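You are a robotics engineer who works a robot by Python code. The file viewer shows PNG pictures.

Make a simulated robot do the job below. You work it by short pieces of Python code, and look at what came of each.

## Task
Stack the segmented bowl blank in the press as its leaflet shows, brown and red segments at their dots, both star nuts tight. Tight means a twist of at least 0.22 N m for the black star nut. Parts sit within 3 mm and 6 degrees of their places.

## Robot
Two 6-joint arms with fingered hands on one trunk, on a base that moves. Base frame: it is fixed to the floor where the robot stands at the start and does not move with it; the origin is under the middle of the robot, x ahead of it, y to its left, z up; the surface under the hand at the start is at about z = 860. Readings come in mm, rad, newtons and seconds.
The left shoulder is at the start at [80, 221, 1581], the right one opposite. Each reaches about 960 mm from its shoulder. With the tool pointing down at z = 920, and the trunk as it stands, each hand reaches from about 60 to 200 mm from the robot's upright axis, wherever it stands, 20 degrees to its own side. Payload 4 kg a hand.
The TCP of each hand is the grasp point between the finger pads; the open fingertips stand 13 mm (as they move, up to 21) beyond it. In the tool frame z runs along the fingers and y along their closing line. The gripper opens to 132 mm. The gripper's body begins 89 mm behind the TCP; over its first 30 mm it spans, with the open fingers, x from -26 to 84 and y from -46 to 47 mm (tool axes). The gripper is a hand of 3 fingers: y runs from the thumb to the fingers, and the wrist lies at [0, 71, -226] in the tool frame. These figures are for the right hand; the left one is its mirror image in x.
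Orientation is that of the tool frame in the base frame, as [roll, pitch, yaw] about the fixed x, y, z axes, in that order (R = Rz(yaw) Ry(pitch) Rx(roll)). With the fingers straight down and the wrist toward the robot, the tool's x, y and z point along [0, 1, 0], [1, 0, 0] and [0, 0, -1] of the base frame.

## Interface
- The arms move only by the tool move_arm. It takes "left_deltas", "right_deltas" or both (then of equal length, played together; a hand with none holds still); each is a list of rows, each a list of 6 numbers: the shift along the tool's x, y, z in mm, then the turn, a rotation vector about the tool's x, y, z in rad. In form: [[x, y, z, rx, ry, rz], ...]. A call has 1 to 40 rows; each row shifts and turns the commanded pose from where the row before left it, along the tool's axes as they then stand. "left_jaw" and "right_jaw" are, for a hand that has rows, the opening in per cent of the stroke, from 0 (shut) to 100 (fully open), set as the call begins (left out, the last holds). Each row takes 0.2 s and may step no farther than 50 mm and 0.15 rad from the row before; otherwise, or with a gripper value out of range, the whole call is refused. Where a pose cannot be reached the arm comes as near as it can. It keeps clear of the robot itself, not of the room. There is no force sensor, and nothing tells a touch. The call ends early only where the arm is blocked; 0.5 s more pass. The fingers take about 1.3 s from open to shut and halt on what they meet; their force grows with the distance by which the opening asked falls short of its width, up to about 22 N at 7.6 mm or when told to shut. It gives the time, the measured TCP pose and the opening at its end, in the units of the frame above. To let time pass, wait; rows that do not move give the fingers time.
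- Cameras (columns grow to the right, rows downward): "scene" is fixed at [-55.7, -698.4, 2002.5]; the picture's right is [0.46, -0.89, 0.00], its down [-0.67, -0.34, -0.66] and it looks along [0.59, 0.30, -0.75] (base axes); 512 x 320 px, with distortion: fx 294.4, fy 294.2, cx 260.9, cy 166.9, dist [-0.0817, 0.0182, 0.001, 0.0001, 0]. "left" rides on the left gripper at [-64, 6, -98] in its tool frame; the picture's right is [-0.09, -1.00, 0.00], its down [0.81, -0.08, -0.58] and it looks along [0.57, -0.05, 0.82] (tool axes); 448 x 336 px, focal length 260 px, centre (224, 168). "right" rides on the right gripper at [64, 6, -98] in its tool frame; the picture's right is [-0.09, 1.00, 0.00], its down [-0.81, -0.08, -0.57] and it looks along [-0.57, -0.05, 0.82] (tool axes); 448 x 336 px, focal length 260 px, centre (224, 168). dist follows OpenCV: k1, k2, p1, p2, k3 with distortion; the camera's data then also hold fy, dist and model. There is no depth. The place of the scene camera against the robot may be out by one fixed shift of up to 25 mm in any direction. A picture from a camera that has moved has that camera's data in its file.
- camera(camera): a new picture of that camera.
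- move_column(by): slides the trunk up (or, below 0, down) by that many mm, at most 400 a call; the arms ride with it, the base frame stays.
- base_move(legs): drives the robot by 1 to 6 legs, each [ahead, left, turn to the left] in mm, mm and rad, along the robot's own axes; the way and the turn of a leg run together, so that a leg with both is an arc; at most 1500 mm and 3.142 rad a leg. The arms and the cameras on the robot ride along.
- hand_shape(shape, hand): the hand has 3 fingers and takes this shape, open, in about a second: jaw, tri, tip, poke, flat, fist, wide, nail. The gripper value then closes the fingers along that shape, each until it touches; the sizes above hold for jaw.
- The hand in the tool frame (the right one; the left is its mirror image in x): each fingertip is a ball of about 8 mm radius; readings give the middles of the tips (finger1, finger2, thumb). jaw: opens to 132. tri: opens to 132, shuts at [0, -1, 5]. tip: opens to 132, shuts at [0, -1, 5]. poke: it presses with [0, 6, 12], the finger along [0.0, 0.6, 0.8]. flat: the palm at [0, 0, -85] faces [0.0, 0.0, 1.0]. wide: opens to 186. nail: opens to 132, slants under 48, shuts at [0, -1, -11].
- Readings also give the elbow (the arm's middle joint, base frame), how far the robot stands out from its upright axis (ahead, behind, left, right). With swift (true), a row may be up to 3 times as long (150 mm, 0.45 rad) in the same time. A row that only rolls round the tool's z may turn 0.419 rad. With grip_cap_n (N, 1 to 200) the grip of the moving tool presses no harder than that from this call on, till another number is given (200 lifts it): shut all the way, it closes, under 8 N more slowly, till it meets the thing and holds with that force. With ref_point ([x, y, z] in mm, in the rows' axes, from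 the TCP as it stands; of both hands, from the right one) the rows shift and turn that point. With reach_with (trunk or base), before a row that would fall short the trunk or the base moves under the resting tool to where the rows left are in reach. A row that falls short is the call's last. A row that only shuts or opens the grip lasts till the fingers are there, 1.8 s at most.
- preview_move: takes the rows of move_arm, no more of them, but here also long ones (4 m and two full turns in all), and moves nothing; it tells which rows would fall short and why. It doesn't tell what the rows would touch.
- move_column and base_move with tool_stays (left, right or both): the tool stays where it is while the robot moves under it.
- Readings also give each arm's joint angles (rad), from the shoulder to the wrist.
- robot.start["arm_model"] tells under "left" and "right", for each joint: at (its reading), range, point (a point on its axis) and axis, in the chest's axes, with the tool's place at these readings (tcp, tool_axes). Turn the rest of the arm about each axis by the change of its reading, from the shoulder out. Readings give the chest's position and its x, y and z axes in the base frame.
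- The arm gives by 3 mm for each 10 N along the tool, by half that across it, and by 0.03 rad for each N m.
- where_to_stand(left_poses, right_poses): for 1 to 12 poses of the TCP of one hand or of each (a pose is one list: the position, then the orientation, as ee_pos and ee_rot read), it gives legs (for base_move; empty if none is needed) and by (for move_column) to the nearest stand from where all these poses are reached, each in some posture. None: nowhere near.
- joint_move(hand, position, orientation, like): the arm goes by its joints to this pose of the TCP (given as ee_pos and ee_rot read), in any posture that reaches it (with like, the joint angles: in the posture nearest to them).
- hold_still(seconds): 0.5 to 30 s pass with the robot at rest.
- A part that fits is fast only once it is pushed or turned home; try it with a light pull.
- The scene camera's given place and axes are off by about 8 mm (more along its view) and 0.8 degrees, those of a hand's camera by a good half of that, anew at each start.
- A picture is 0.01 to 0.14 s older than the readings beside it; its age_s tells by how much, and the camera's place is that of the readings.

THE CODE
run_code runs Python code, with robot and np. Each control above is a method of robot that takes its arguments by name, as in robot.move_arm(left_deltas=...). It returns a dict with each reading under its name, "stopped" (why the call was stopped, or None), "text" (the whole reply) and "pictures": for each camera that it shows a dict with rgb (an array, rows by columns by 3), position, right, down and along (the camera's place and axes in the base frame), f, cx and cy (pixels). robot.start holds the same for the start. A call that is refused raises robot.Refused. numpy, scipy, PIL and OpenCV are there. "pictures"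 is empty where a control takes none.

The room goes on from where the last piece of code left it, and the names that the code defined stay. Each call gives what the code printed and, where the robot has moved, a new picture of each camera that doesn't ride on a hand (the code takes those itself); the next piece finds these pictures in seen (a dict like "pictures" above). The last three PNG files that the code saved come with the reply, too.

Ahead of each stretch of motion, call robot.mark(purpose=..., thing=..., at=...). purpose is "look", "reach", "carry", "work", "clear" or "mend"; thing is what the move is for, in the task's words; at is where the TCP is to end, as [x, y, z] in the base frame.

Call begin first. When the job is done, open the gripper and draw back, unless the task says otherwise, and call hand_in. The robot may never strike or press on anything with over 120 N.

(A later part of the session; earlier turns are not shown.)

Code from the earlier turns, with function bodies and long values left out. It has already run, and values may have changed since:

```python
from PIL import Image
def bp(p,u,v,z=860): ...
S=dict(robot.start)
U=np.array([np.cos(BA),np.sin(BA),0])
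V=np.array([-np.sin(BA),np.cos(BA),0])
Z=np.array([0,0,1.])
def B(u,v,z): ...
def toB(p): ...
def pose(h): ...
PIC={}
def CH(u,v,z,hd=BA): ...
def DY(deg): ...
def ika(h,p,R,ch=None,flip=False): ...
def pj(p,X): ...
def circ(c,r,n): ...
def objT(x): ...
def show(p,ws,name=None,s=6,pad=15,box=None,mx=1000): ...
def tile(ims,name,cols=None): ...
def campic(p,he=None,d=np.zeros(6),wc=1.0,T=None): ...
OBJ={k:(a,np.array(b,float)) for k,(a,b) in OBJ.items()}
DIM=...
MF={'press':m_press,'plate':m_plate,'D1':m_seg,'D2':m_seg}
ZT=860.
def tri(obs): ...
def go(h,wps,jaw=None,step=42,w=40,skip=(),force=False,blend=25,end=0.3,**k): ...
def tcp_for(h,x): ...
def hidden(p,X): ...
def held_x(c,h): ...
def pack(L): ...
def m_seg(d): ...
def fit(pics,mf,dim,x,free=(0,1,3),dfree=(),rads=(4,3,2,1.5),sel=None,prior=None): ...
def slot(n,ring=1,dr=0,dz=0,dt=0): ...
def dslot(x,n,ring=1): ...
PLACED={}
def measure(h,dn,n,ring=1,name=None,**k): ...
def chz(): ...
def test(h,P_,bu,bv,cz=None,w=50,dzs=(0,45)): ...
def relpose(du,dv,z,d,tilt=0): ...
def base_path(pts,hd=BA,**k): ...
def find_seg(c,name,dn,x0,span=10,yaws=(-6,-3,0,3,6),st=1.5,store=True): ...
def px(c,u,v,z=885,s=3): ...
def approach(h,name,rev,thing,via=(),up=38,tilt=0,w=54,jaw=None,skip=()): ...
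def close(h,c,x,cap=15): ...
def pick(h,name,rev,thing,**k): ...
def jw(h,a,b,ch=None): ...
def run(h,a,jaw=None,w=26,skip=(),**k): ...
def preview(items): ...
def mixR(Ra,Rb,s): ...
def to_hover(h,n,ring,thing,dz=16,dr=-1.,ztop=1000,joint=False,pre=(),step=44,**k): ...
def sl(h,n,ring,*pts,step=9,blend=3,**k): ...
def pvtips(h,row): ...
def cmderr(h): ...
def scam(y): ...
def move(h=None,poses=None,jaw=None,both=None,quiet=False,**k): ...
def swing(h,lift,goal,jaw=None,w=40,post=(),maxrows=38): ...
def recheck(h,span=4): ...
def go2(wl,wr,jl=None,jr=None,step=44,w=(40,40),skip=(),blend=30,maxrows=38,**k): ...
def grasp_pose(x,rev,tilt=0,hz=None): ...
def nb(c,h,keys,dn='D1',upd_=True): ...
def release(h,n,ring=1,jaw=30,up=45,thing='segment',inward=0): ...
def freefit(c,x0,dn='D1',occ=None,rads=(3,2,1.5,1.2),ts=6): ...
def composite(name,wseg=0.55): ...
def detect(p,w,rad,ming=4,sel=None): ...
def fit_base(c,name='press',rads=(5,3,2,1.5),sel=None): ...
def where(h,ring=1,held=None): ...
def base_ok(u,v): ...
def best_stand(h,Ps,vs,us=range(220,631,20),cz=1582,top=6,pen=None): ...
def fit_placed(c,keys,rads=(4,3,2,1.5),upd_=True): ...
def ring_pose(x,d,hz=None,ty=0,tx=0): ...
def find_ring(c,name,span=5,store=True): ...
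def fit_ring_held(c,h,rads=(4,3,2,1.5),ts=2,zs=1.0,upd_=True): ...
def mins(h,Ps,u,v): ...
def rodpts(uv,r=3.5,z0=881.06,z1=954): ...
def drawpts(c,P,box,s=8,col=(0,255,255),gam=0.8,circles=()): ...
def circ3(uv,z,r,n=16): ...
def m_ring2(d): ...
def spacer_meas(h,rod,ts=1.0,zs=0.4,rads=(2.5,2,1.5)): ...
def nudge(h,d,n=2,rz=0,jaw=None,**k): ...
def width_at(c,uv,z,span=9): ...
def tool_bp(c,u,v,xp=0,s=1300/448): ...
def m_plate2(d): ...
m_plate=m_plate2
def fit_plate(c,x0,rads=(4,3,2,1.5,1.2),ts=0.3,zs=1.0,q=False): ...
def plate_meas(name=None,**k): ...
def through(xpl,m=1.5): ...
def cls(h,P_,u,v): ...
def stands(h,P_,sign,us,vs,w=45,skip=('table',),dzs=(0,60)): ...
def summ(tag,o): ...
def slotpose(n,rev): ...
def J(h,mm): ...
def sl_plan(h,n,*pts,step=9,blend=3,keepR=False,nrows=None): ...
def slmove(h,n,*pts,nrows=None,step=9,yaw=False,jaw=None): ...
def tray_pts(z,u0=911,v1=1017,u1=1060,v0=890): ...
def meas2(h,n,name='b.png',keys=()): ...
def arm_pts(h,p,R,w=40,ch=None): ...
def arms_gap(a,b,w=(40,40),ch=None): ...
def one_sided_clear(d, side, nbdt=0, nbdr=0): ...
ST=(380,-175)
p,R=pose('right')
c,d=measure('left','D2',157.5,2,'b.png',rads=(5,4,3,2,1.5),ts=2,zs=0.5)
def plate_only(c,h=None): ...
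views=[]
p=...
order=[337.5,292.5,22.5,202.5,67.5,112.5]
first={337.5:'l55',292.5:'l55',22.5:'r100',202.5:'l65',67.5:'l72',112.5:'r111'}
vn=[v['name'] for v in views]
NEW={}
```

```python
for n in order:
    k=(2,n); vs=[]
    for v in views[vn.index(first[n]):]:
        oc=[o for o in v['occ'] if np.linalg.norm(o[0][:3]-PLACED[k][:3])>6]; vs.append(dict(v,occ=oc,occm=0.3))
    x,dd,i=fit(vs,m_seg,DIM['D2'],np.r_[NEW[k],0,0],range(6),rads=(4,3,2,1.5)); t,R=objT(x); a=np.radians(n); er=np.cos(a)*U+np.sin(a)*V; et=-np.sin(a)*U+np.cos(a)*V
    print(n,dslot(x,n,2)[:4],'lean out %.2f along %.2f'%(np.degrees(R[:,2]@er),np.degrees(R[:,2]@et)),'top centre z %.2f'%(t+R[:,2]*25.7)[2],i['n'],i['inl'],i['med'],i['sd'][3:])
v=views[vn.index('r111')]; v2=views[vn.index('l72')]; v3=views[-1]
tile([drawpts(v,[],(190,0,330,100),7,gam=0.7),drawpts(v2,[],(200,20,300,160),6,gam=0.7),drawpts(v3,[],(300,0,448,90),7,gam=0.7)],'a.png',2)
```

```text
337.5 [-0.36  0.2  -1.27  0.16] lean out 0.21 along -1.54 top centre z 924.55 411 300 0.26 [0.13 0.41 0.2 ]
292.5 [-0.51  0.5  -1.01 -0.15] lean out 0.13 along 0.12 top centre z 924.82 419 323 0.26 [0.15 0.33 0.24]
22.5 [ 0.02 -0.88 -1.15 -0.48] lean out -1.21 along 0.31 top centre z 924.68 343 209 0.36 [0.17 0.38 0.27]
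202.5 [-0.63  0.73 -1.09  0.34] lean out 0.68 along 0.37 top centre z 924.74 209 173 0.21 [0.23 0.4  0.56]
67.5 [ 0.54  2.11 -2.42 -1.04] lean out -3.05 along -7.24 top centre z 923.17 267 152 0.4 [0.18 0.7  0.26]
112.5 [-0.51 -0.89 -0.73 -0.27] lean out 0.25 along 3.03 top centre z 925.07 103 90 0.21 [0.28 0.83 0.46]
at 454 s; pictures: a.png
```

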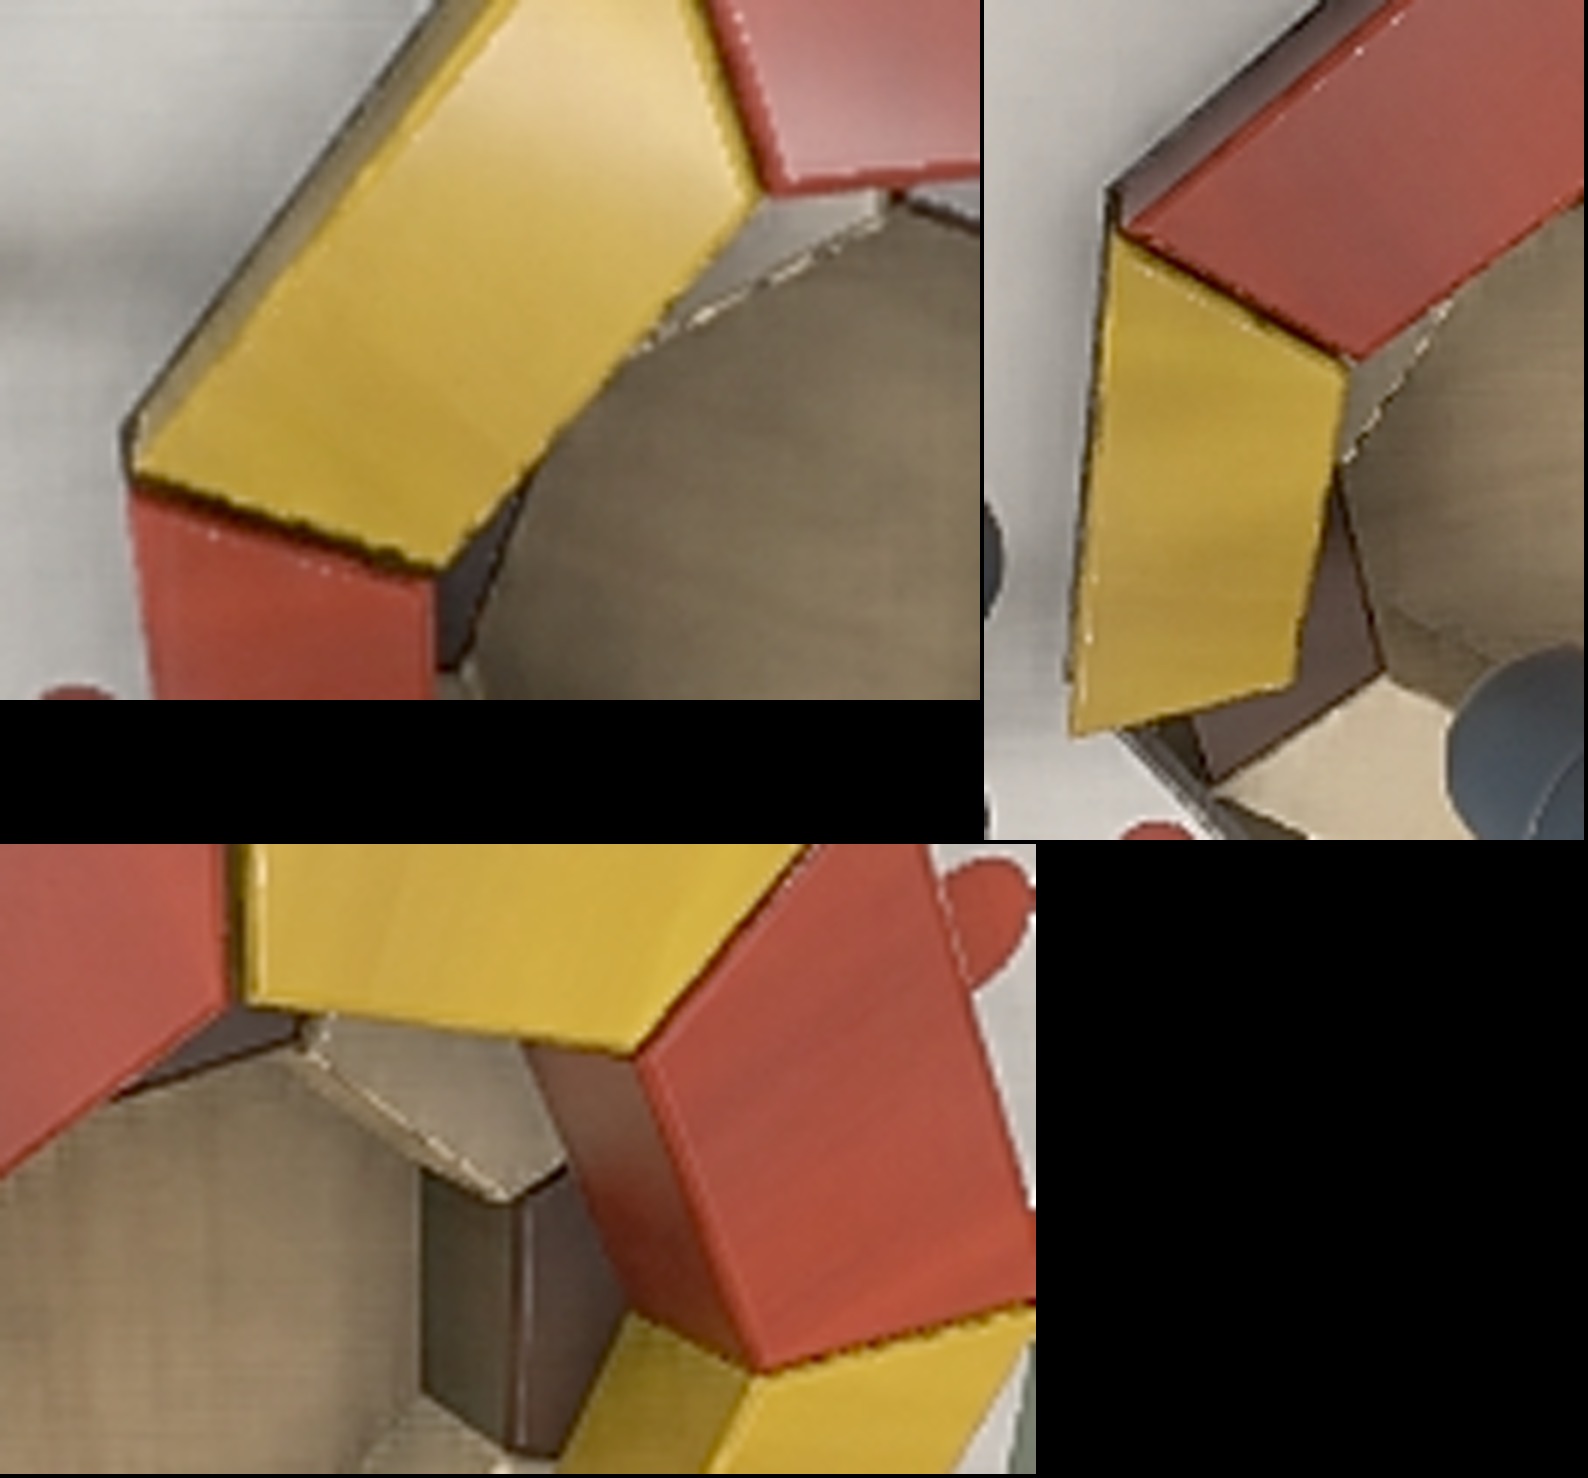

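```python
H1=24.8
for n,(dr,dt,dy) in {337.5:(-0.3,-0.15,0.1),292.5:(-0.47,0.53,-0.15),22.5:(-0.35,-0.77,-0.4),202.5:(-0.4,0.8,0.4),67.5:(-0.2,-0.6,-0.2),112.5:(-0.4,0.0,-0.2)}.items():
    x=slot(n,2,dr=dr,dt=dt,dz=-0.15); x[3]+=dy; PLACED[2,n]=x
def sel_ring2(p,w):
    X=w[0]; r=np.linalg.norm((X-B(*OBJ['plate2'][1][:3]))[:,:2],axis=1); return ~((X[:,2]<907.5)&(r>52))
def nb2(c,keys,held=None):
    out={}
    for n in keys:
        k=(2,n); x0=np.r_[PLACED[k][:4],0,0]; c2=dict(c,occ=[(x,DIM['D1' if kk[0]==1 else 'D2']) for kk,x in PLACED.items() if kk!=k]+([(held_x(c,held),DIM['D2'])] if held else []),occm=0.3)
        x,_,i=fit([c2],m_seg,DIM['D2'],x0,range(6),rads=(3,2,1.5),sel=sel_ring2,prior=lambda x:np.r_[x[4:6]/0.3,(x[2]-x0[2])/0.3,(x[:2]-x0[:2])/3])
        print('  placed',n,dslot(x,n,2),i['n'],i['inl'],i['med'],'sd',i['sd'][[0,1,3]]); out[n]=(x,c2,i)
    return out
t=tcp_for('left',slot(157.5,2,dr=4.5,dt=0.4,dz=31)); go('left',[(t[0]+16*Z,t[1]),t],step=14,w=22,blend=8)
c,d=measure('left','D2',157.5,2,'b.png',rads=(3,2,1.5),ts=0.6,zs=0.3); o=nb2(c,[112.5,202.5],'left')
```

```text
left rows 6 dq 0.04 margin 0.42 clear 31 ('plate2', 0, 5) q [0.08, -0.49, 2.01, 0.38, -0.91, 2.49]
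left t 455.9 atB [714.85  38.33 952.8 ] err [ 1.63 -1.23  0.44] 0.003 w 20.5
held [716.68  41.13 931.18 157.37  -0.1    0.41] in tool [-2.34 -1.31 22.15] change [-0.07 -0.03  0.07 -0.36 -0.14  0.4 ] 72 59 0.26
plate2 off [-0.    0.07 -0.23  0.07  0.01  0.  ] 159 130 0.26 own 47 sd [0.07 0.09 0.17]
>> dr dt dz dyaw tilt [ 3.27  0.48 32.22 -0.21 -0.09  0.42]
  placed 112.5 [-0.33 -0.04 -0.24 -0.74  0.    0.04] 45 34 0.25 sd [0.13 0.18 0.51]
  placed 202.5 [-0.91  0.77 -0.15  0.49  0.01 -0.01] 18 18 0.05 sd [0.28 0.35 0.98]
at 456 s; pictures: scene, b.png
```

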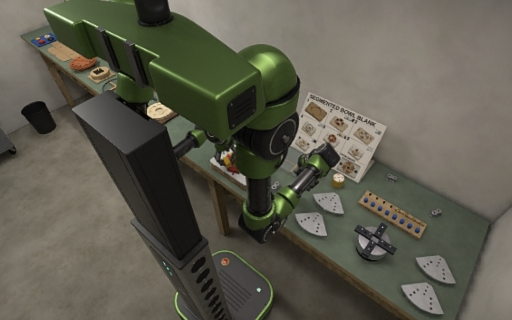

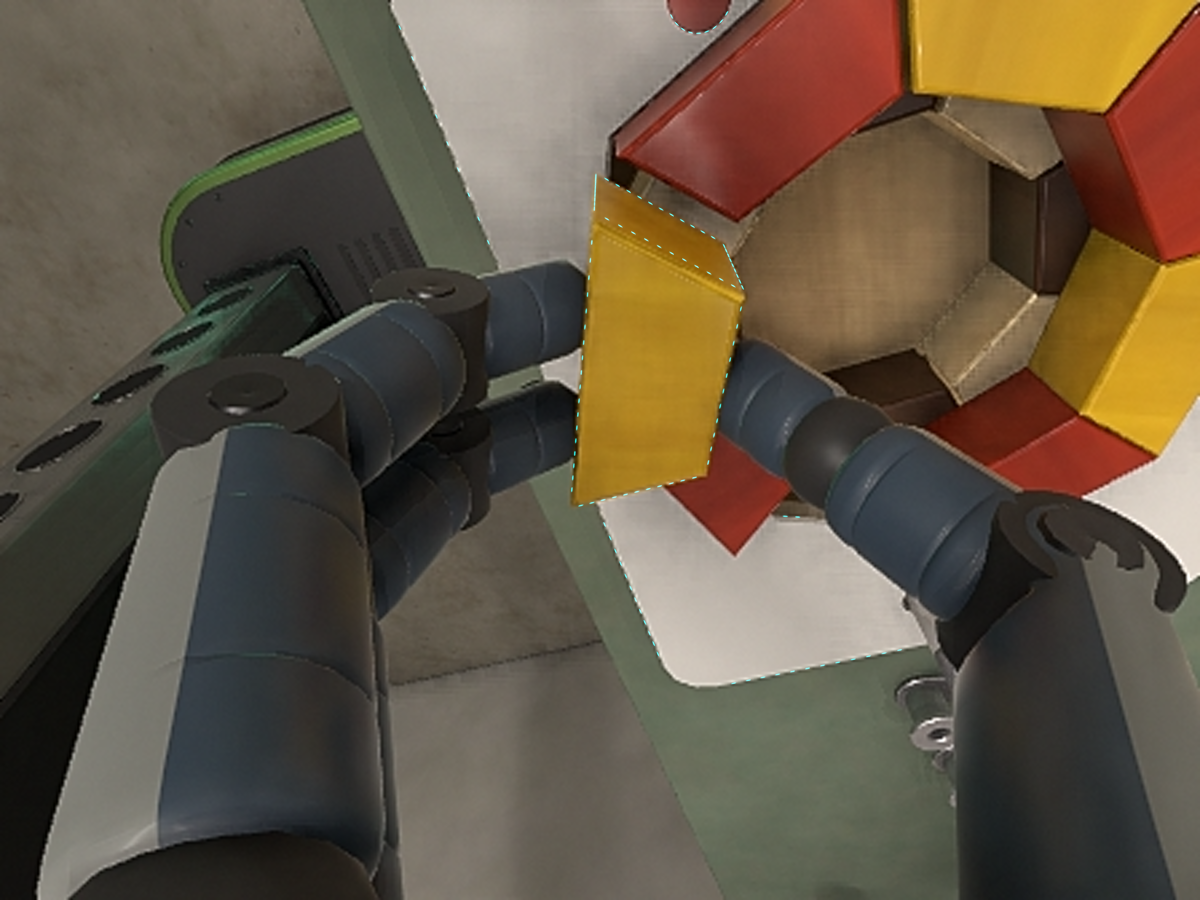

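```python
slmove('left',157.5,(3.3,10.5,0.45),step=8); c,d=meas2('left',157.5); o=nb2(c,[112.5,202.5],'left')
```

```text
left t 457.3 atB [713.47  40.38 930.8 ] err [-0.91  1.28 -0.98] 0.001 w 20.5
in-hand check: 65 edges, median 0.38 px
plate2 off [ 0.3   0.05 -0.55  0.05 -0.01 -0.  ] 149 120 0.22 own 61 sd [0.05 0.08 0.16]
>> dr dt dz dyaw tilt [ 5.16 -0.83 10.31 -0.24 -0.15  0.51]
  placed 112.5 [-0.27  0.11 -0.17 -0.83  0.04  0.01] 47 35 0.23 sd [0.13 0.18 0.43]
  placed 202.5 [-0.82  0.77 -0.16  0.35 -0.02  0.01] 41 35 0.18 sd [0.15 0.38 0.47]
at 457 s; pictures: scene, b.png
```

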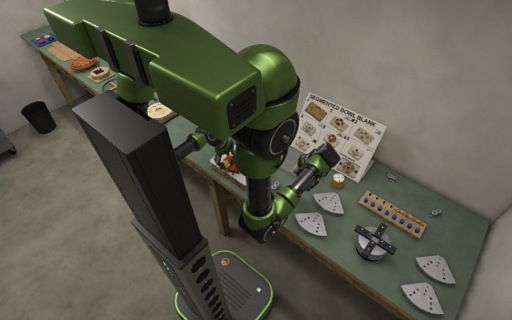

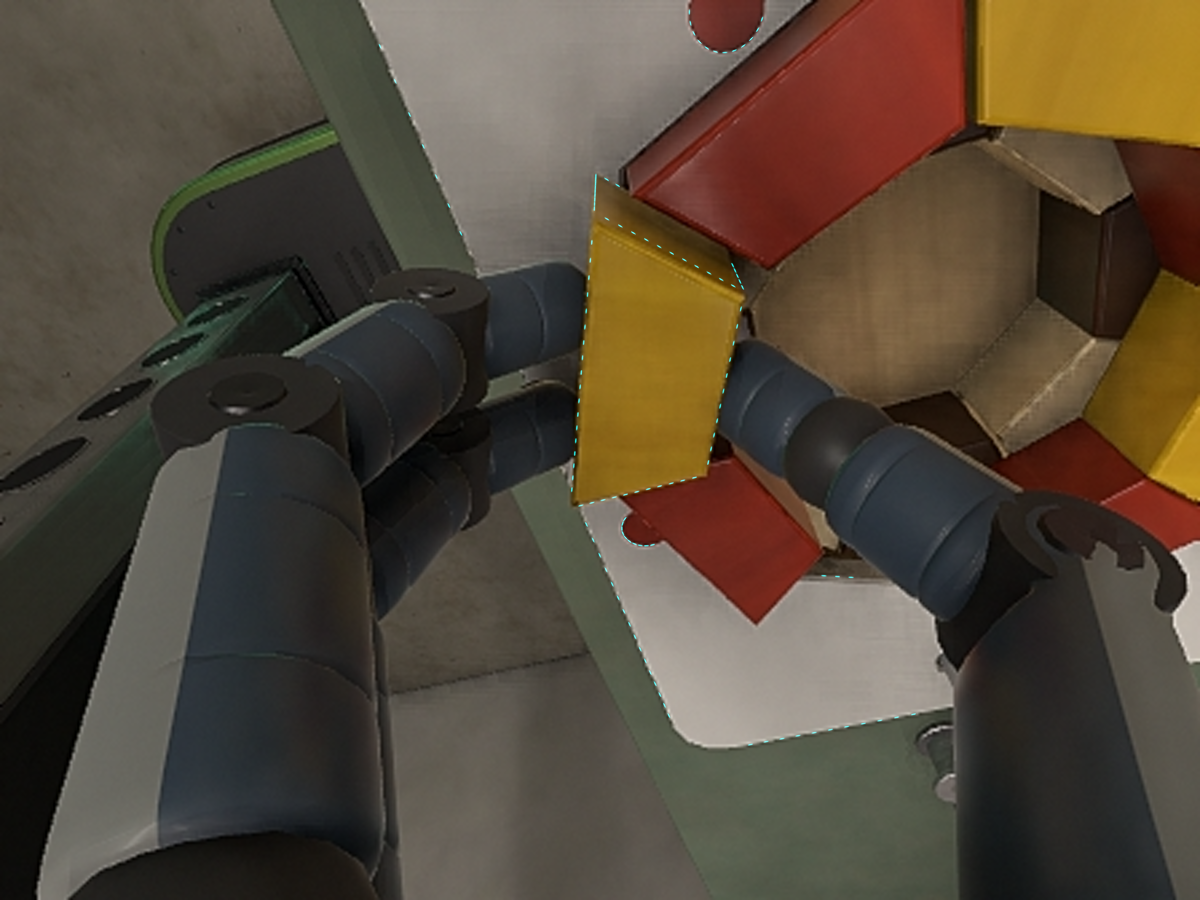

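```python
slmove('left',157.5,(1.5,10.2,0.3),(-1.0,10.0,0.35),nrows=3); c,d=meas2('left',157.5); o=nb2(c,[112.5,202.5],'left')
```

```text
left t 458.3 atB [717.68  36.19 931.  ] err [-0.67 -1.35 -0.28] 0.003 w 20.5
in-hand check: 60 edges, median 0.38 px
plate2 off [ 0.34 -0.02  0.12  0.06  0.01  0.02] 171 133 0.22 own 70 sd [0.05 0.07 0.15]
>> dr dt dz dyaw tilt [-0.34  1.62  9.85 -0.25 -0.15  0.41]
  placed 112.5 [-0.29 -0.05 -0.1  -0.64 -0.02  0.01] 43 32 0.14 sd [0.11 0.16 0.36]
  placed 202.5 [-0.9   0.88 -0.15  0.13 -0.02 -0.02] 44 36 0.11 sd [0.14 0.36 0.48]
at 458 s; pictures: scene, b.png
```

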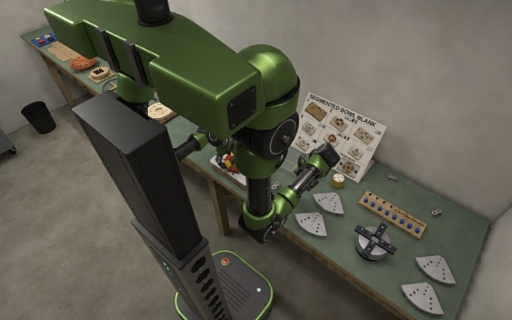

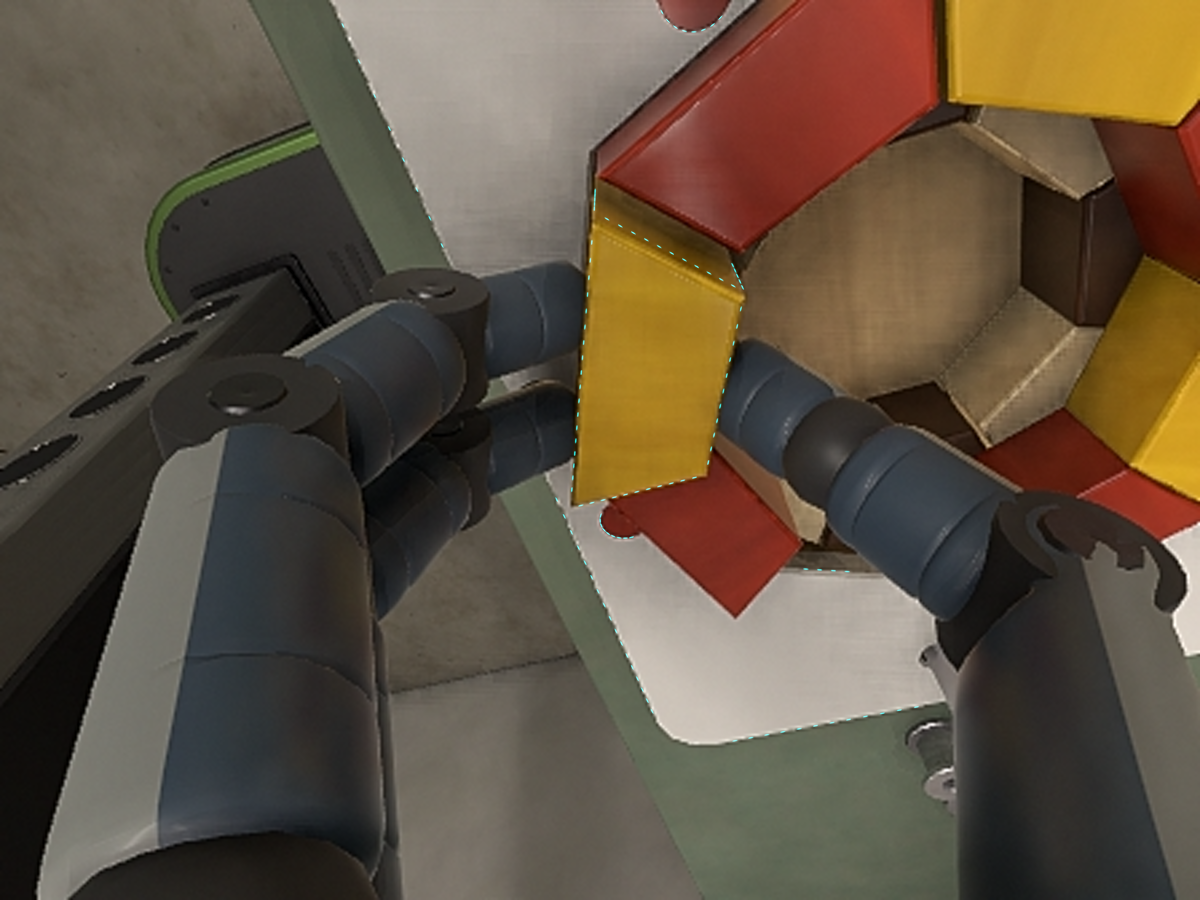

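```python
slmove('left',157.5,(-1.3,9.3,0.85),nrows=2); c,d=meas2('left',157.5); o=nb2(c,[112.5,202.5],'left')
```

```text
left t 459.0 atB [719.84  35.24 931.4 ] err [ 1.36 -1.71  0.82] 0.002 w 20.5
in-hand check: 59 edges, median 0.42 px
plate2 off [ 0.6  -0.35  0.26  0.1  -0.01  0.01] 174 134 0.23 own 71 sd [0.06 0.07 0.15]
>> dr dt dz dyaw tilt [-2.03  0.86  8.9  -0.24 -0.14  0.48]
  placed 112.5 [-0.26 -0.06 -0.13 -0.35  0.04  0.01] 44 30 0.18 sd [0.11 0.16 0.33]
  placed 202.5 [-0.85  0.82 -0.14  0.35 -0.01 -0.02] 46 36 0.1 sd [0.14 0.34 0.49]
at 459 s; pictures: scene, b.png
```

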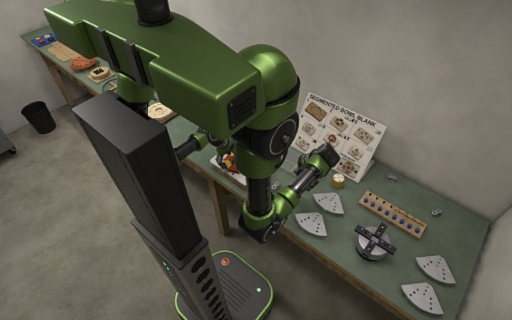

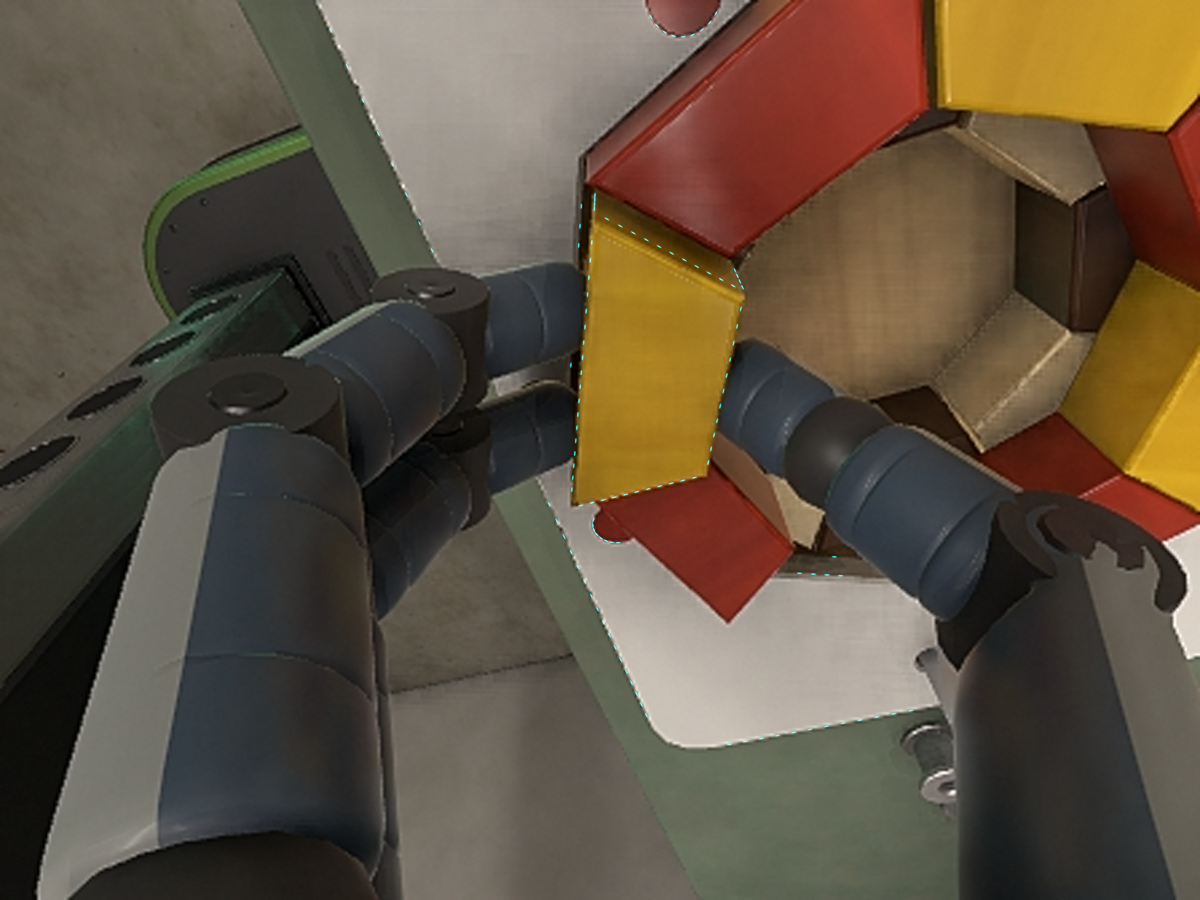

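```python
p,R=pose('left'); move('left',[(p-z*Z,R) for z in (2,4.5,7,8.6)]); c,d=meas2('left',157.5); o=nb2(c,[112.5,202.5],'left')
```

```text
left t 460.1 atB [719.33  36.15 921.5 ] err [ 0.21 -0.52 -0.08] 0.001 w 20.5
in-hand check: 52 edges, median 0.51 px
plate2 off [-0.29 -0.39 -1.2   0.09  0.01 -0.01] 136 105 0.18 own 77 sd [0.06 0.07 0.15]
>> dr dt dz dyaw tilt [-3.36  0.44  1.41 -0.27 -0.08  0.44]
  placed 112.5 [-0.14 -0.54 -0.36 -1.24  0.01  0.06] 42 26 0.35 sd [0.12 0.17 0.34]
  placed 202.5 [-1.11  1.19 -0.15  0.12 -0.1   0.02] 57 48 0.19 sd [0.11 0.33 0.37]
at 460 s; pictures: scene, b.png
```

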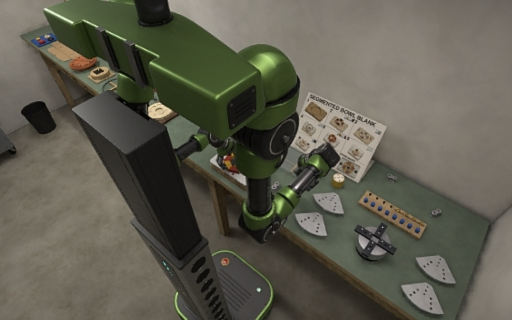

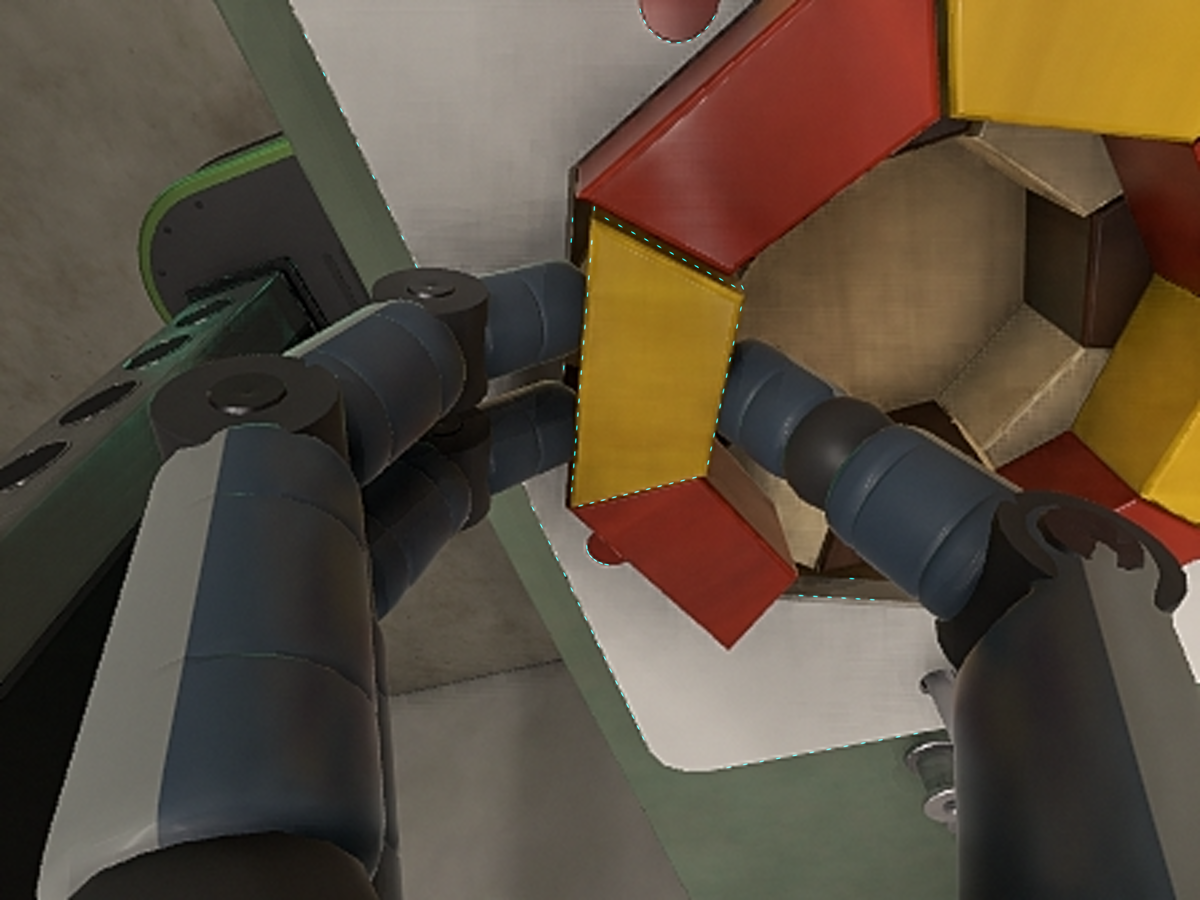

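```python
slmove('left',157.5,(-1.5,0.9,0.4),(-0.3,0.0,0.4),nrows=3); c,d=meas2('left',157.5,None)
if abs(d[1]-0.4)<1.0 and d[0]>-1.1 and d[2]<1.5:
    release('left',157.5,2,jaw=J('left',36),up=55,thing='yellow segment'); c=where('left',2); o=nb2(c,[112.5,157.5,202.5,292.5,337.5,22.5,67.5]); Image.fromarray(np.max([show(v[1],v[2]['w'],box=(0,0,448,336),mx=1200) for v in o.values() if v[2]['n']>0],0)).save('a.png')
```

```text
left t 461.1 atB [717.91  37.47 921.8 ] err [ 0.19 -0.3   0.52] 0.002 w 20.4
in-hand check: 51 edges, median 0.53 px
plate2 off [ 0.21  0.    0.3   0.05 -0.01 -0.  ] 157 114 0.26 own 69 sd [0.05 0.07 0.15]
>> dr dt dz dyaw tilt [-0.11 -0.34 -0.15 -0.25 -0.12  0.51]
left t 463.9 atB [717.37  36.64 975.  ] err [-0.42 -1.89 -1.13] 0.001 w 36.0
plate2 off [-0.12 -0.67 -0.26  0.08  0.04 -0.02] 257 195 0.21 own 88 sd [0.06 0.08 0.12]
  placed 112.5 [-0.35  0.56 -0.09 -0.3  -0.02 -0.  ] 39 20 0.49 sd [0.19 0.18 0.58]
  placed 157.5 [ 0.03 -0.48 -0.15  0.61 -0.02  0.01] 55 42 0.19 sd [0.19 0.22 0.54]
  placed 202.5 [-1.27  1.25 -0.16  0.45 -0.06  0.03] 56 44 0.2 sd [0.13 0.29 0.4 ]
  placed 292.5 [-0.29  0.65 -0.15  0.64 -0.01  0.  ] 34 34 0.1 sd [0.3  0.26 1.14]
  placed 337.5 [-0.27 -0.04 -0.19  0.16  0.08  0.06] 76 66 0.18 sd [0.18 0.24 0.39]
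  placed 22.5 [-0.38 -1.22 -0.17 -0.35 -0.02 -0.03] 54 41 0.19 sd [0.2  0.22 0.47]
  placed 67.5 [-0.34 -0.78 -0.16 -0.32  0.02  0.  ] 24 19 0.16 sd [0.23 0.17 0.59]
at 464 s; pictures: scene, a.png
```

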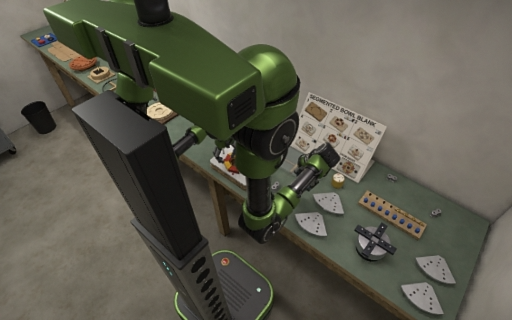

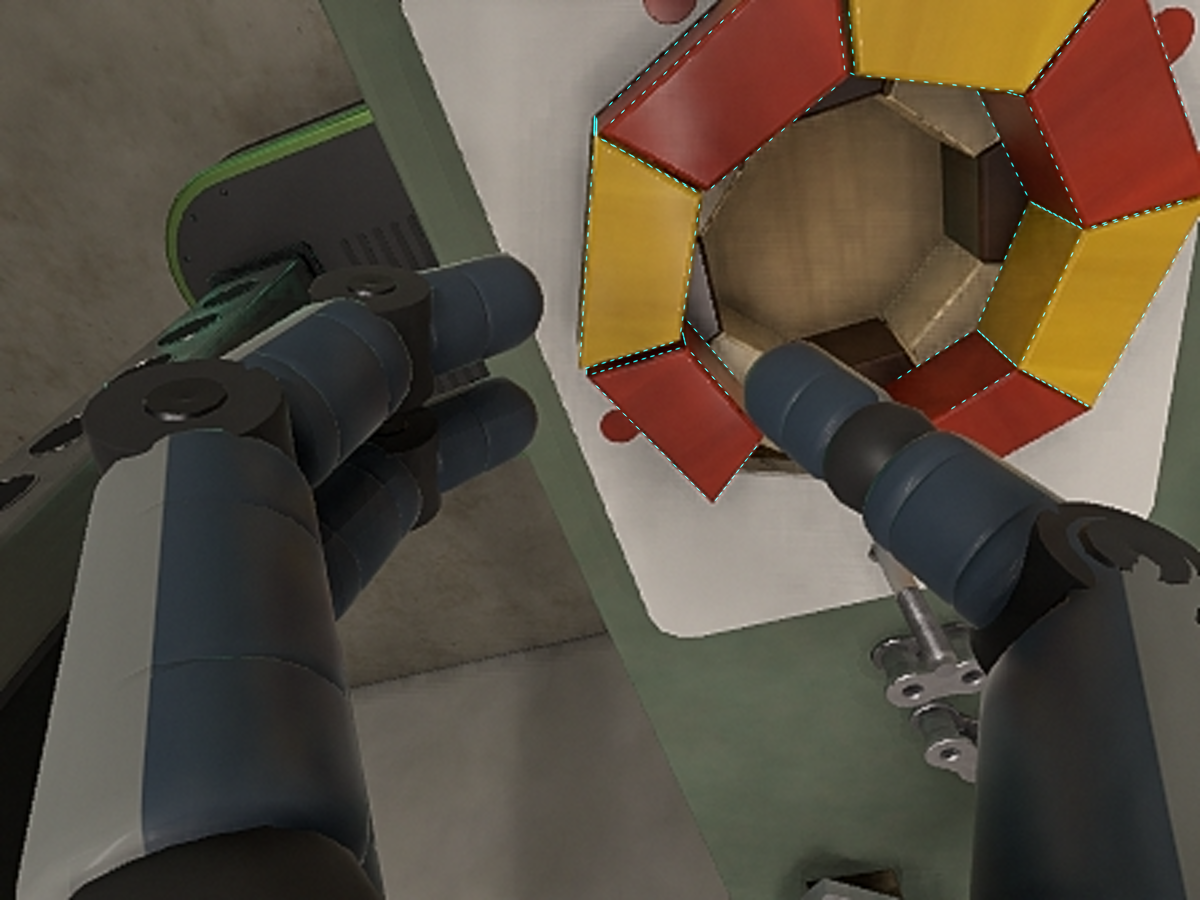

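```python
PLACED[2,202.5]=slot(202.5,2,dr=-1.15,dt=1.25,dz=-0.15); PLACED[2,157.5]=slot(157.5,2,dr=-0.15,dt=-0.4,dz=-0.15)
def yaw_ranges(h,P,ch,mg=0.04):
    ds=np.arange(-200,201,4); ok=np.array([ika(h,P,DY(d),ch)[1]>mg for d in ds]); q6=np.array([ika(h,P,DY(d),ch)[0][6] for d in ds]); out=[]; s=None
    for k,(d,o) in enumerate(zip(ds,ok)):
        br=k>0 and abs(q6[k]-q6[k-1])>1
        if s is not None and (not o or br): out.append((s,ds[k-1])); s=None
        if o and s is None: s=d
    if s is not None: out.append((s,ds[-1]))
    return [(int(a),int(b)) for a,b in out]
for z in (955,975):
  for dist in (300,400,450,500,540,580,620,660):
    ch=CH(770.6-dist-80,123-221,1582); print(z,dist,yaw_ranges('left',B(770.6,123,z),ch))
print(S['trunk travel left (down, up)'],chz())
```

```text
955 300 [(-200, -188), (-172, -68), (68, 172), (188, 200)]
955 400 [(-200, -188), (-172, -64), (64, 172), (188, 200)]
955 450 [(-200, -188), (-172, -56), (56, 172), (188, 200)]
955 500 [(-200, -188), (-172, -40), (40, 172), (188, 200)]
955 540 [(-200, -188), (-172, -52), (52, 172), (188, 200)]
955 580 [(-200, -188), (-172, -88), (92, 172), (188, 200)]
955 620 [(-200, -188), (-172, -124), (124, 172), (188, 200)]
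955 660 []
975 300 [(-200, -188), (-172, -76), (76, 172), (188, 200)]
975 400 [(-200, -188), (-172, -68), (68, 172), (188, 200)]
975 450 [(-200, -188), (-172, -64), (64, 172), (188, 200)]
975 500 [(-200, -188), (-172, -52), (52, 172), (188, 200)]
975 540 [(-200, -188), (-172, -36), (36, 172), (188, 200)]
975 580 [(-200, -188), (-172, -80), (80, 172), (188, 200)]
975 620 [(-200, -188), (-172, -112), (112, 172), (188, 200)]
975 660 [(-200, -188), (-172, -152), (152, 172), (188, 200)]
[-834.0, 6.0] 1581.8
at 464 s; pictures: none, as the robot has not moved
```

```python
cand=[]
for n,p in PIC.items():
    if 'hand' not in p: continue
    try: cc=campic(p)
    except Exception: continue
    for nm,X in (('n1',B(858,352,875)),('n2',B(1146,1058,875))):
        q=pj(cc,X[None])[0]; dd=(X-cc['position'])@cc['along']
        if dd>0 and 20<q[0]<428 and 20<q[1]<316 and dd<300 and not hidden(cc,X[None])[0]: cand.append((round(dd),nm,n,q.round().tolist(),toB(cc['position']).round().tolist()))
cand.sort(); print(*cand[:16],sep='\n'); ims=[]
for dd,nm,n,q,_ in cand[:12]:
    cc=campic(PIC[n]); r=int(260*32/dd); box=(int(max(0,q[0]-r)),int(max(0,q[1]-r)),int(min(448,q[0]+r)),int(min(336,q[1]+r))); ims.append(drawpts(cc,[],box,190/r,gam=0.5))
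tile(ims,'a.png',4)
```

```text
(166, 'n2', 'l13', [294.0, 236.0], [1029.0, 1132.0, 986.0])
(166, 'n2', 'l14', [294.0, 235.0], [1029.0, 1132.0, 986.0])
(167, 'n2', 'l12', [290.0, 240.0], [1029.0, 1137.0, 984.0])
(196, 'n1', 'r85', [156.0, 305.0], [734.0, 191.0, 976.0])
(196, 'n1', 'r86', [156.0, 305.0], [734.0, 191.0, 976.0])
(225, 'n1', 'l60', [296.0, 66.0], [897.0, 428.0, 1109.0])
(243, 'n1', 'l66', [60.0, 120.0], [1018.0, 260.0, 1100.0])
(250, 'n1', 'l48', [418.0, 89.0], [833.0, 554.0, 1123.0])
(251, 'n1', 'r71', [368.0, 303.0], [974.0, 90.0, 1006.0])
at 464 s; pictures: a.png
```

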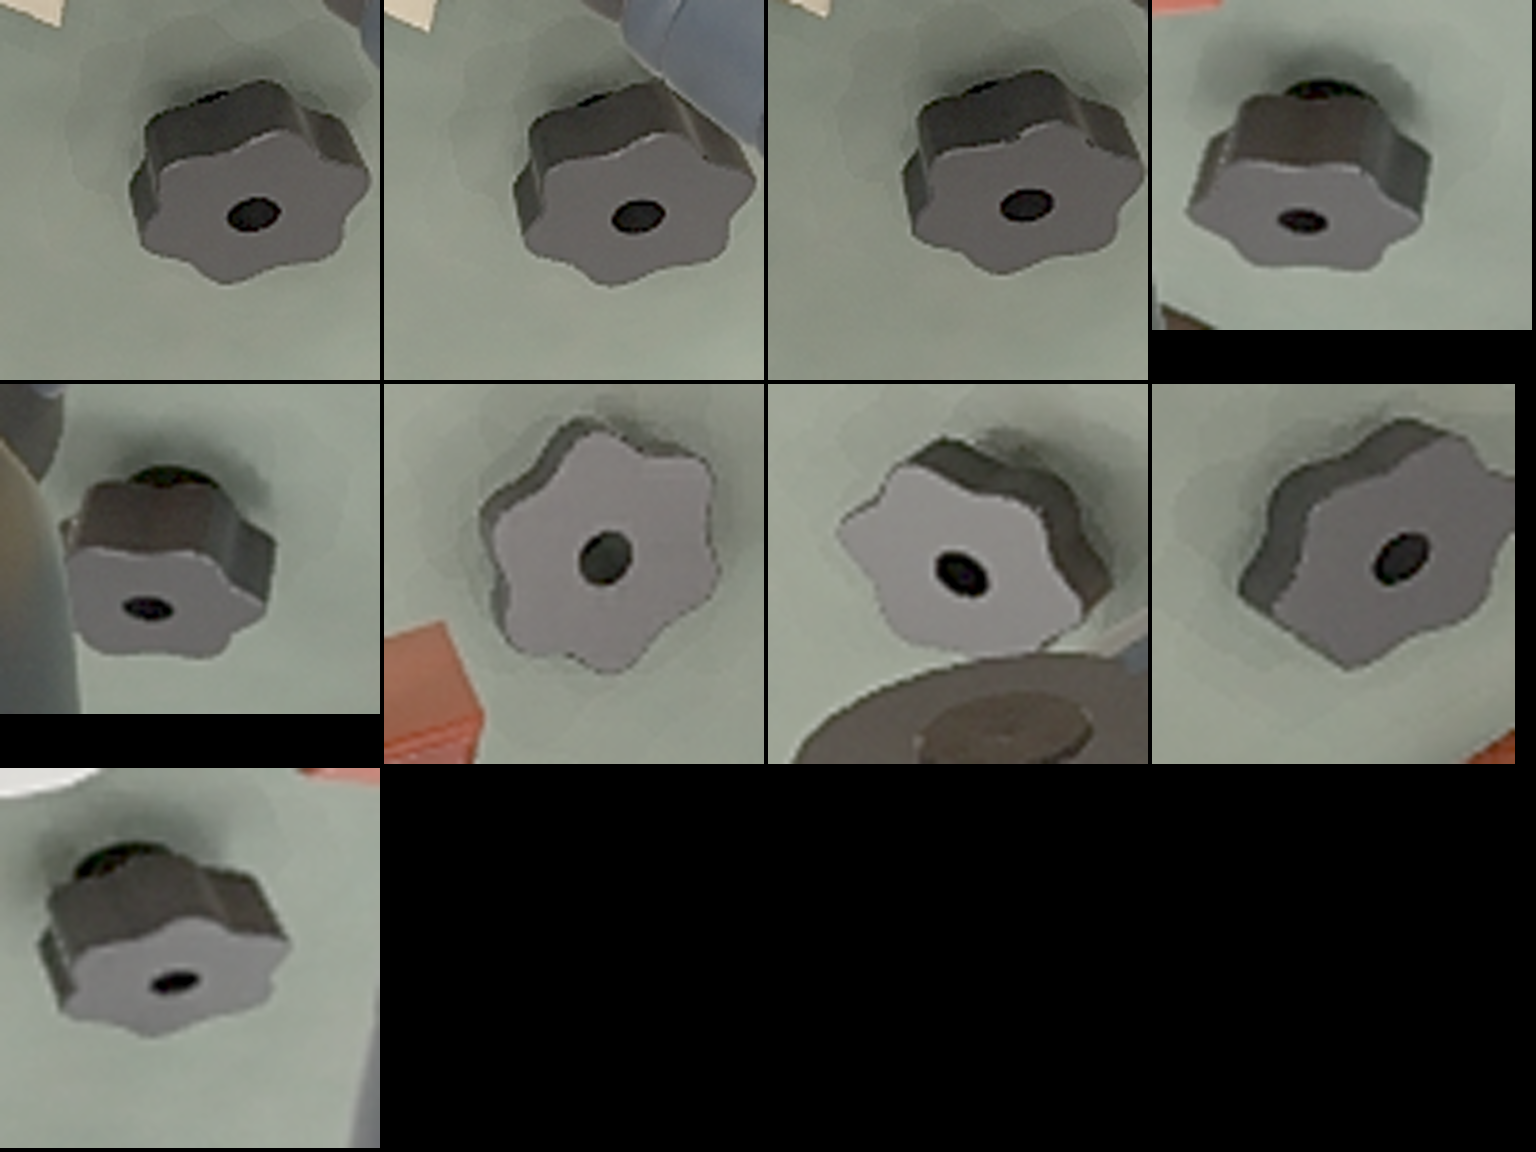

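```python
def star(R0,a,z,n=72,a2=0):
    t=(np.arange(n)+.5)*2*np.pi/n; r=R0+a*np.cos(6*t)+a2*np.cos(12*t); dr=-6*a*np.sin(6*t)-12*a2*np.sin(12*t)
    X=np.c_[r*np.cos(t),r*np.sin(t),np.full(n,z)]; T=np.c_[dr*np.cos(t)-r*np.sin(t),dr*np.sin(t)+r*np.cos(t),0*t]; T/=np.linalg.norm(T,axis=1)[:,None]
    return X,T,np.c_[T[:,1],-T[:,0],0*t]
def m_nut(d):
    R0,a,T,H,rh,a2=d; Xt,Tt,Nt=star(R0,a,H,a2=a2); Xb,Tb,Nb=star(R0,a,H-T,48,a2)
    return pack([((Xt,Tt),Z,Z),((Xb,Tb),Nb,Nb,0.8),(circ([0,0,H],rh,16),Z,Z)])
MF['nut']=m_nut
cs={n:campic(PIC[n],wc=0.5) for n in ['l12','l13','l14','r85','r86','l60','l66','l48','r71']}
def hole_px(n,tile_xy,k):
    dd,nm,_,q,_=cand[k]; r=int(260*32/dd); return (cs[n],max(0,q[0]-r)+tile_xy[0]*r/190,max(0,q[1]-r)+tile_xy[1]*r/190)
P1=tri([hole_px('r85',(150,221),3),hole_px('l60',(221,174),5),hole_px('l66',(193,190),6),hole_px('l48',(249,174),7),hole_px('r71',(175,214),8)]); print(P1,P1[2]-ZT)
H0=P1[2]-ZT; d0=np.array([19.3,1.7,13,H0,4.2,0]); v1=[cs[n] for n in ['r85','l60','l66','l48','r71']]
best=None
for yaw in range(0,60,10):
    x,dd,i=fit(v1,m_nut,d0,np.r_[P1[:2],ZT,yaw],(0,1,3),(0,1,2,3,4,5),rads=(4,3,2,1.5))
    if best is None or i['inl']>best[2]['inl']: best=(x,dd,i)
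x,dd,i=best; print(x,dd,i['n'],i['inl'],i['med'],i['sd']); DIM['nut']=dd; OBJ['n1']=('nut',x)
o=hole_px('l13',(253,214),0); P2=toB(bp(o[0],o[1],o[2],P1[2])); best=None
for yaw in range(0,60,10):
    x2,d2,i2=fit([cs['l13'],cs['l12']],m_nut,dd,np.r_[P2[:2],ZT,yaw],(0,1,3),(0,1,2,4,5),rads=(4,3,2,1.5))
    if best is None or i2['inl']>best[2]['inl']: best=(x2,d2,i2)
x2,d2,i2=best; print(x2,d2,i2['n'],i2['inl'],i2['med']); OBJ['n2']=('nut',x2)
g=lambda c:dict(c,rgb=(255*(c['rgb']/255.)**0.55).astype(np.uint8))
tile([show(g(v),i['w'],s=9,pad=6,mx=480) for v in v1]+[show(g(cs['l13']),i2['w'],s=9,pad=6,mx=480)],'a.png',3)
```

```text
[862.7  349.58 879.97] 20.316684496708945
[862.55 349.64 859.65  32.28] [17.31  1.57 11.3  20.04  4.08  0.02] 434 318 0.31 [0.06 0.06 0.44 0.05 0.07 0.17 0.06 0.11 0.07]
[1153.53 1063.29  859.65    4.37] [17.49  1.63 11.2  20.04  3.92  0.09] 160 112 0.23
at 464 s; pictures: a.png
```

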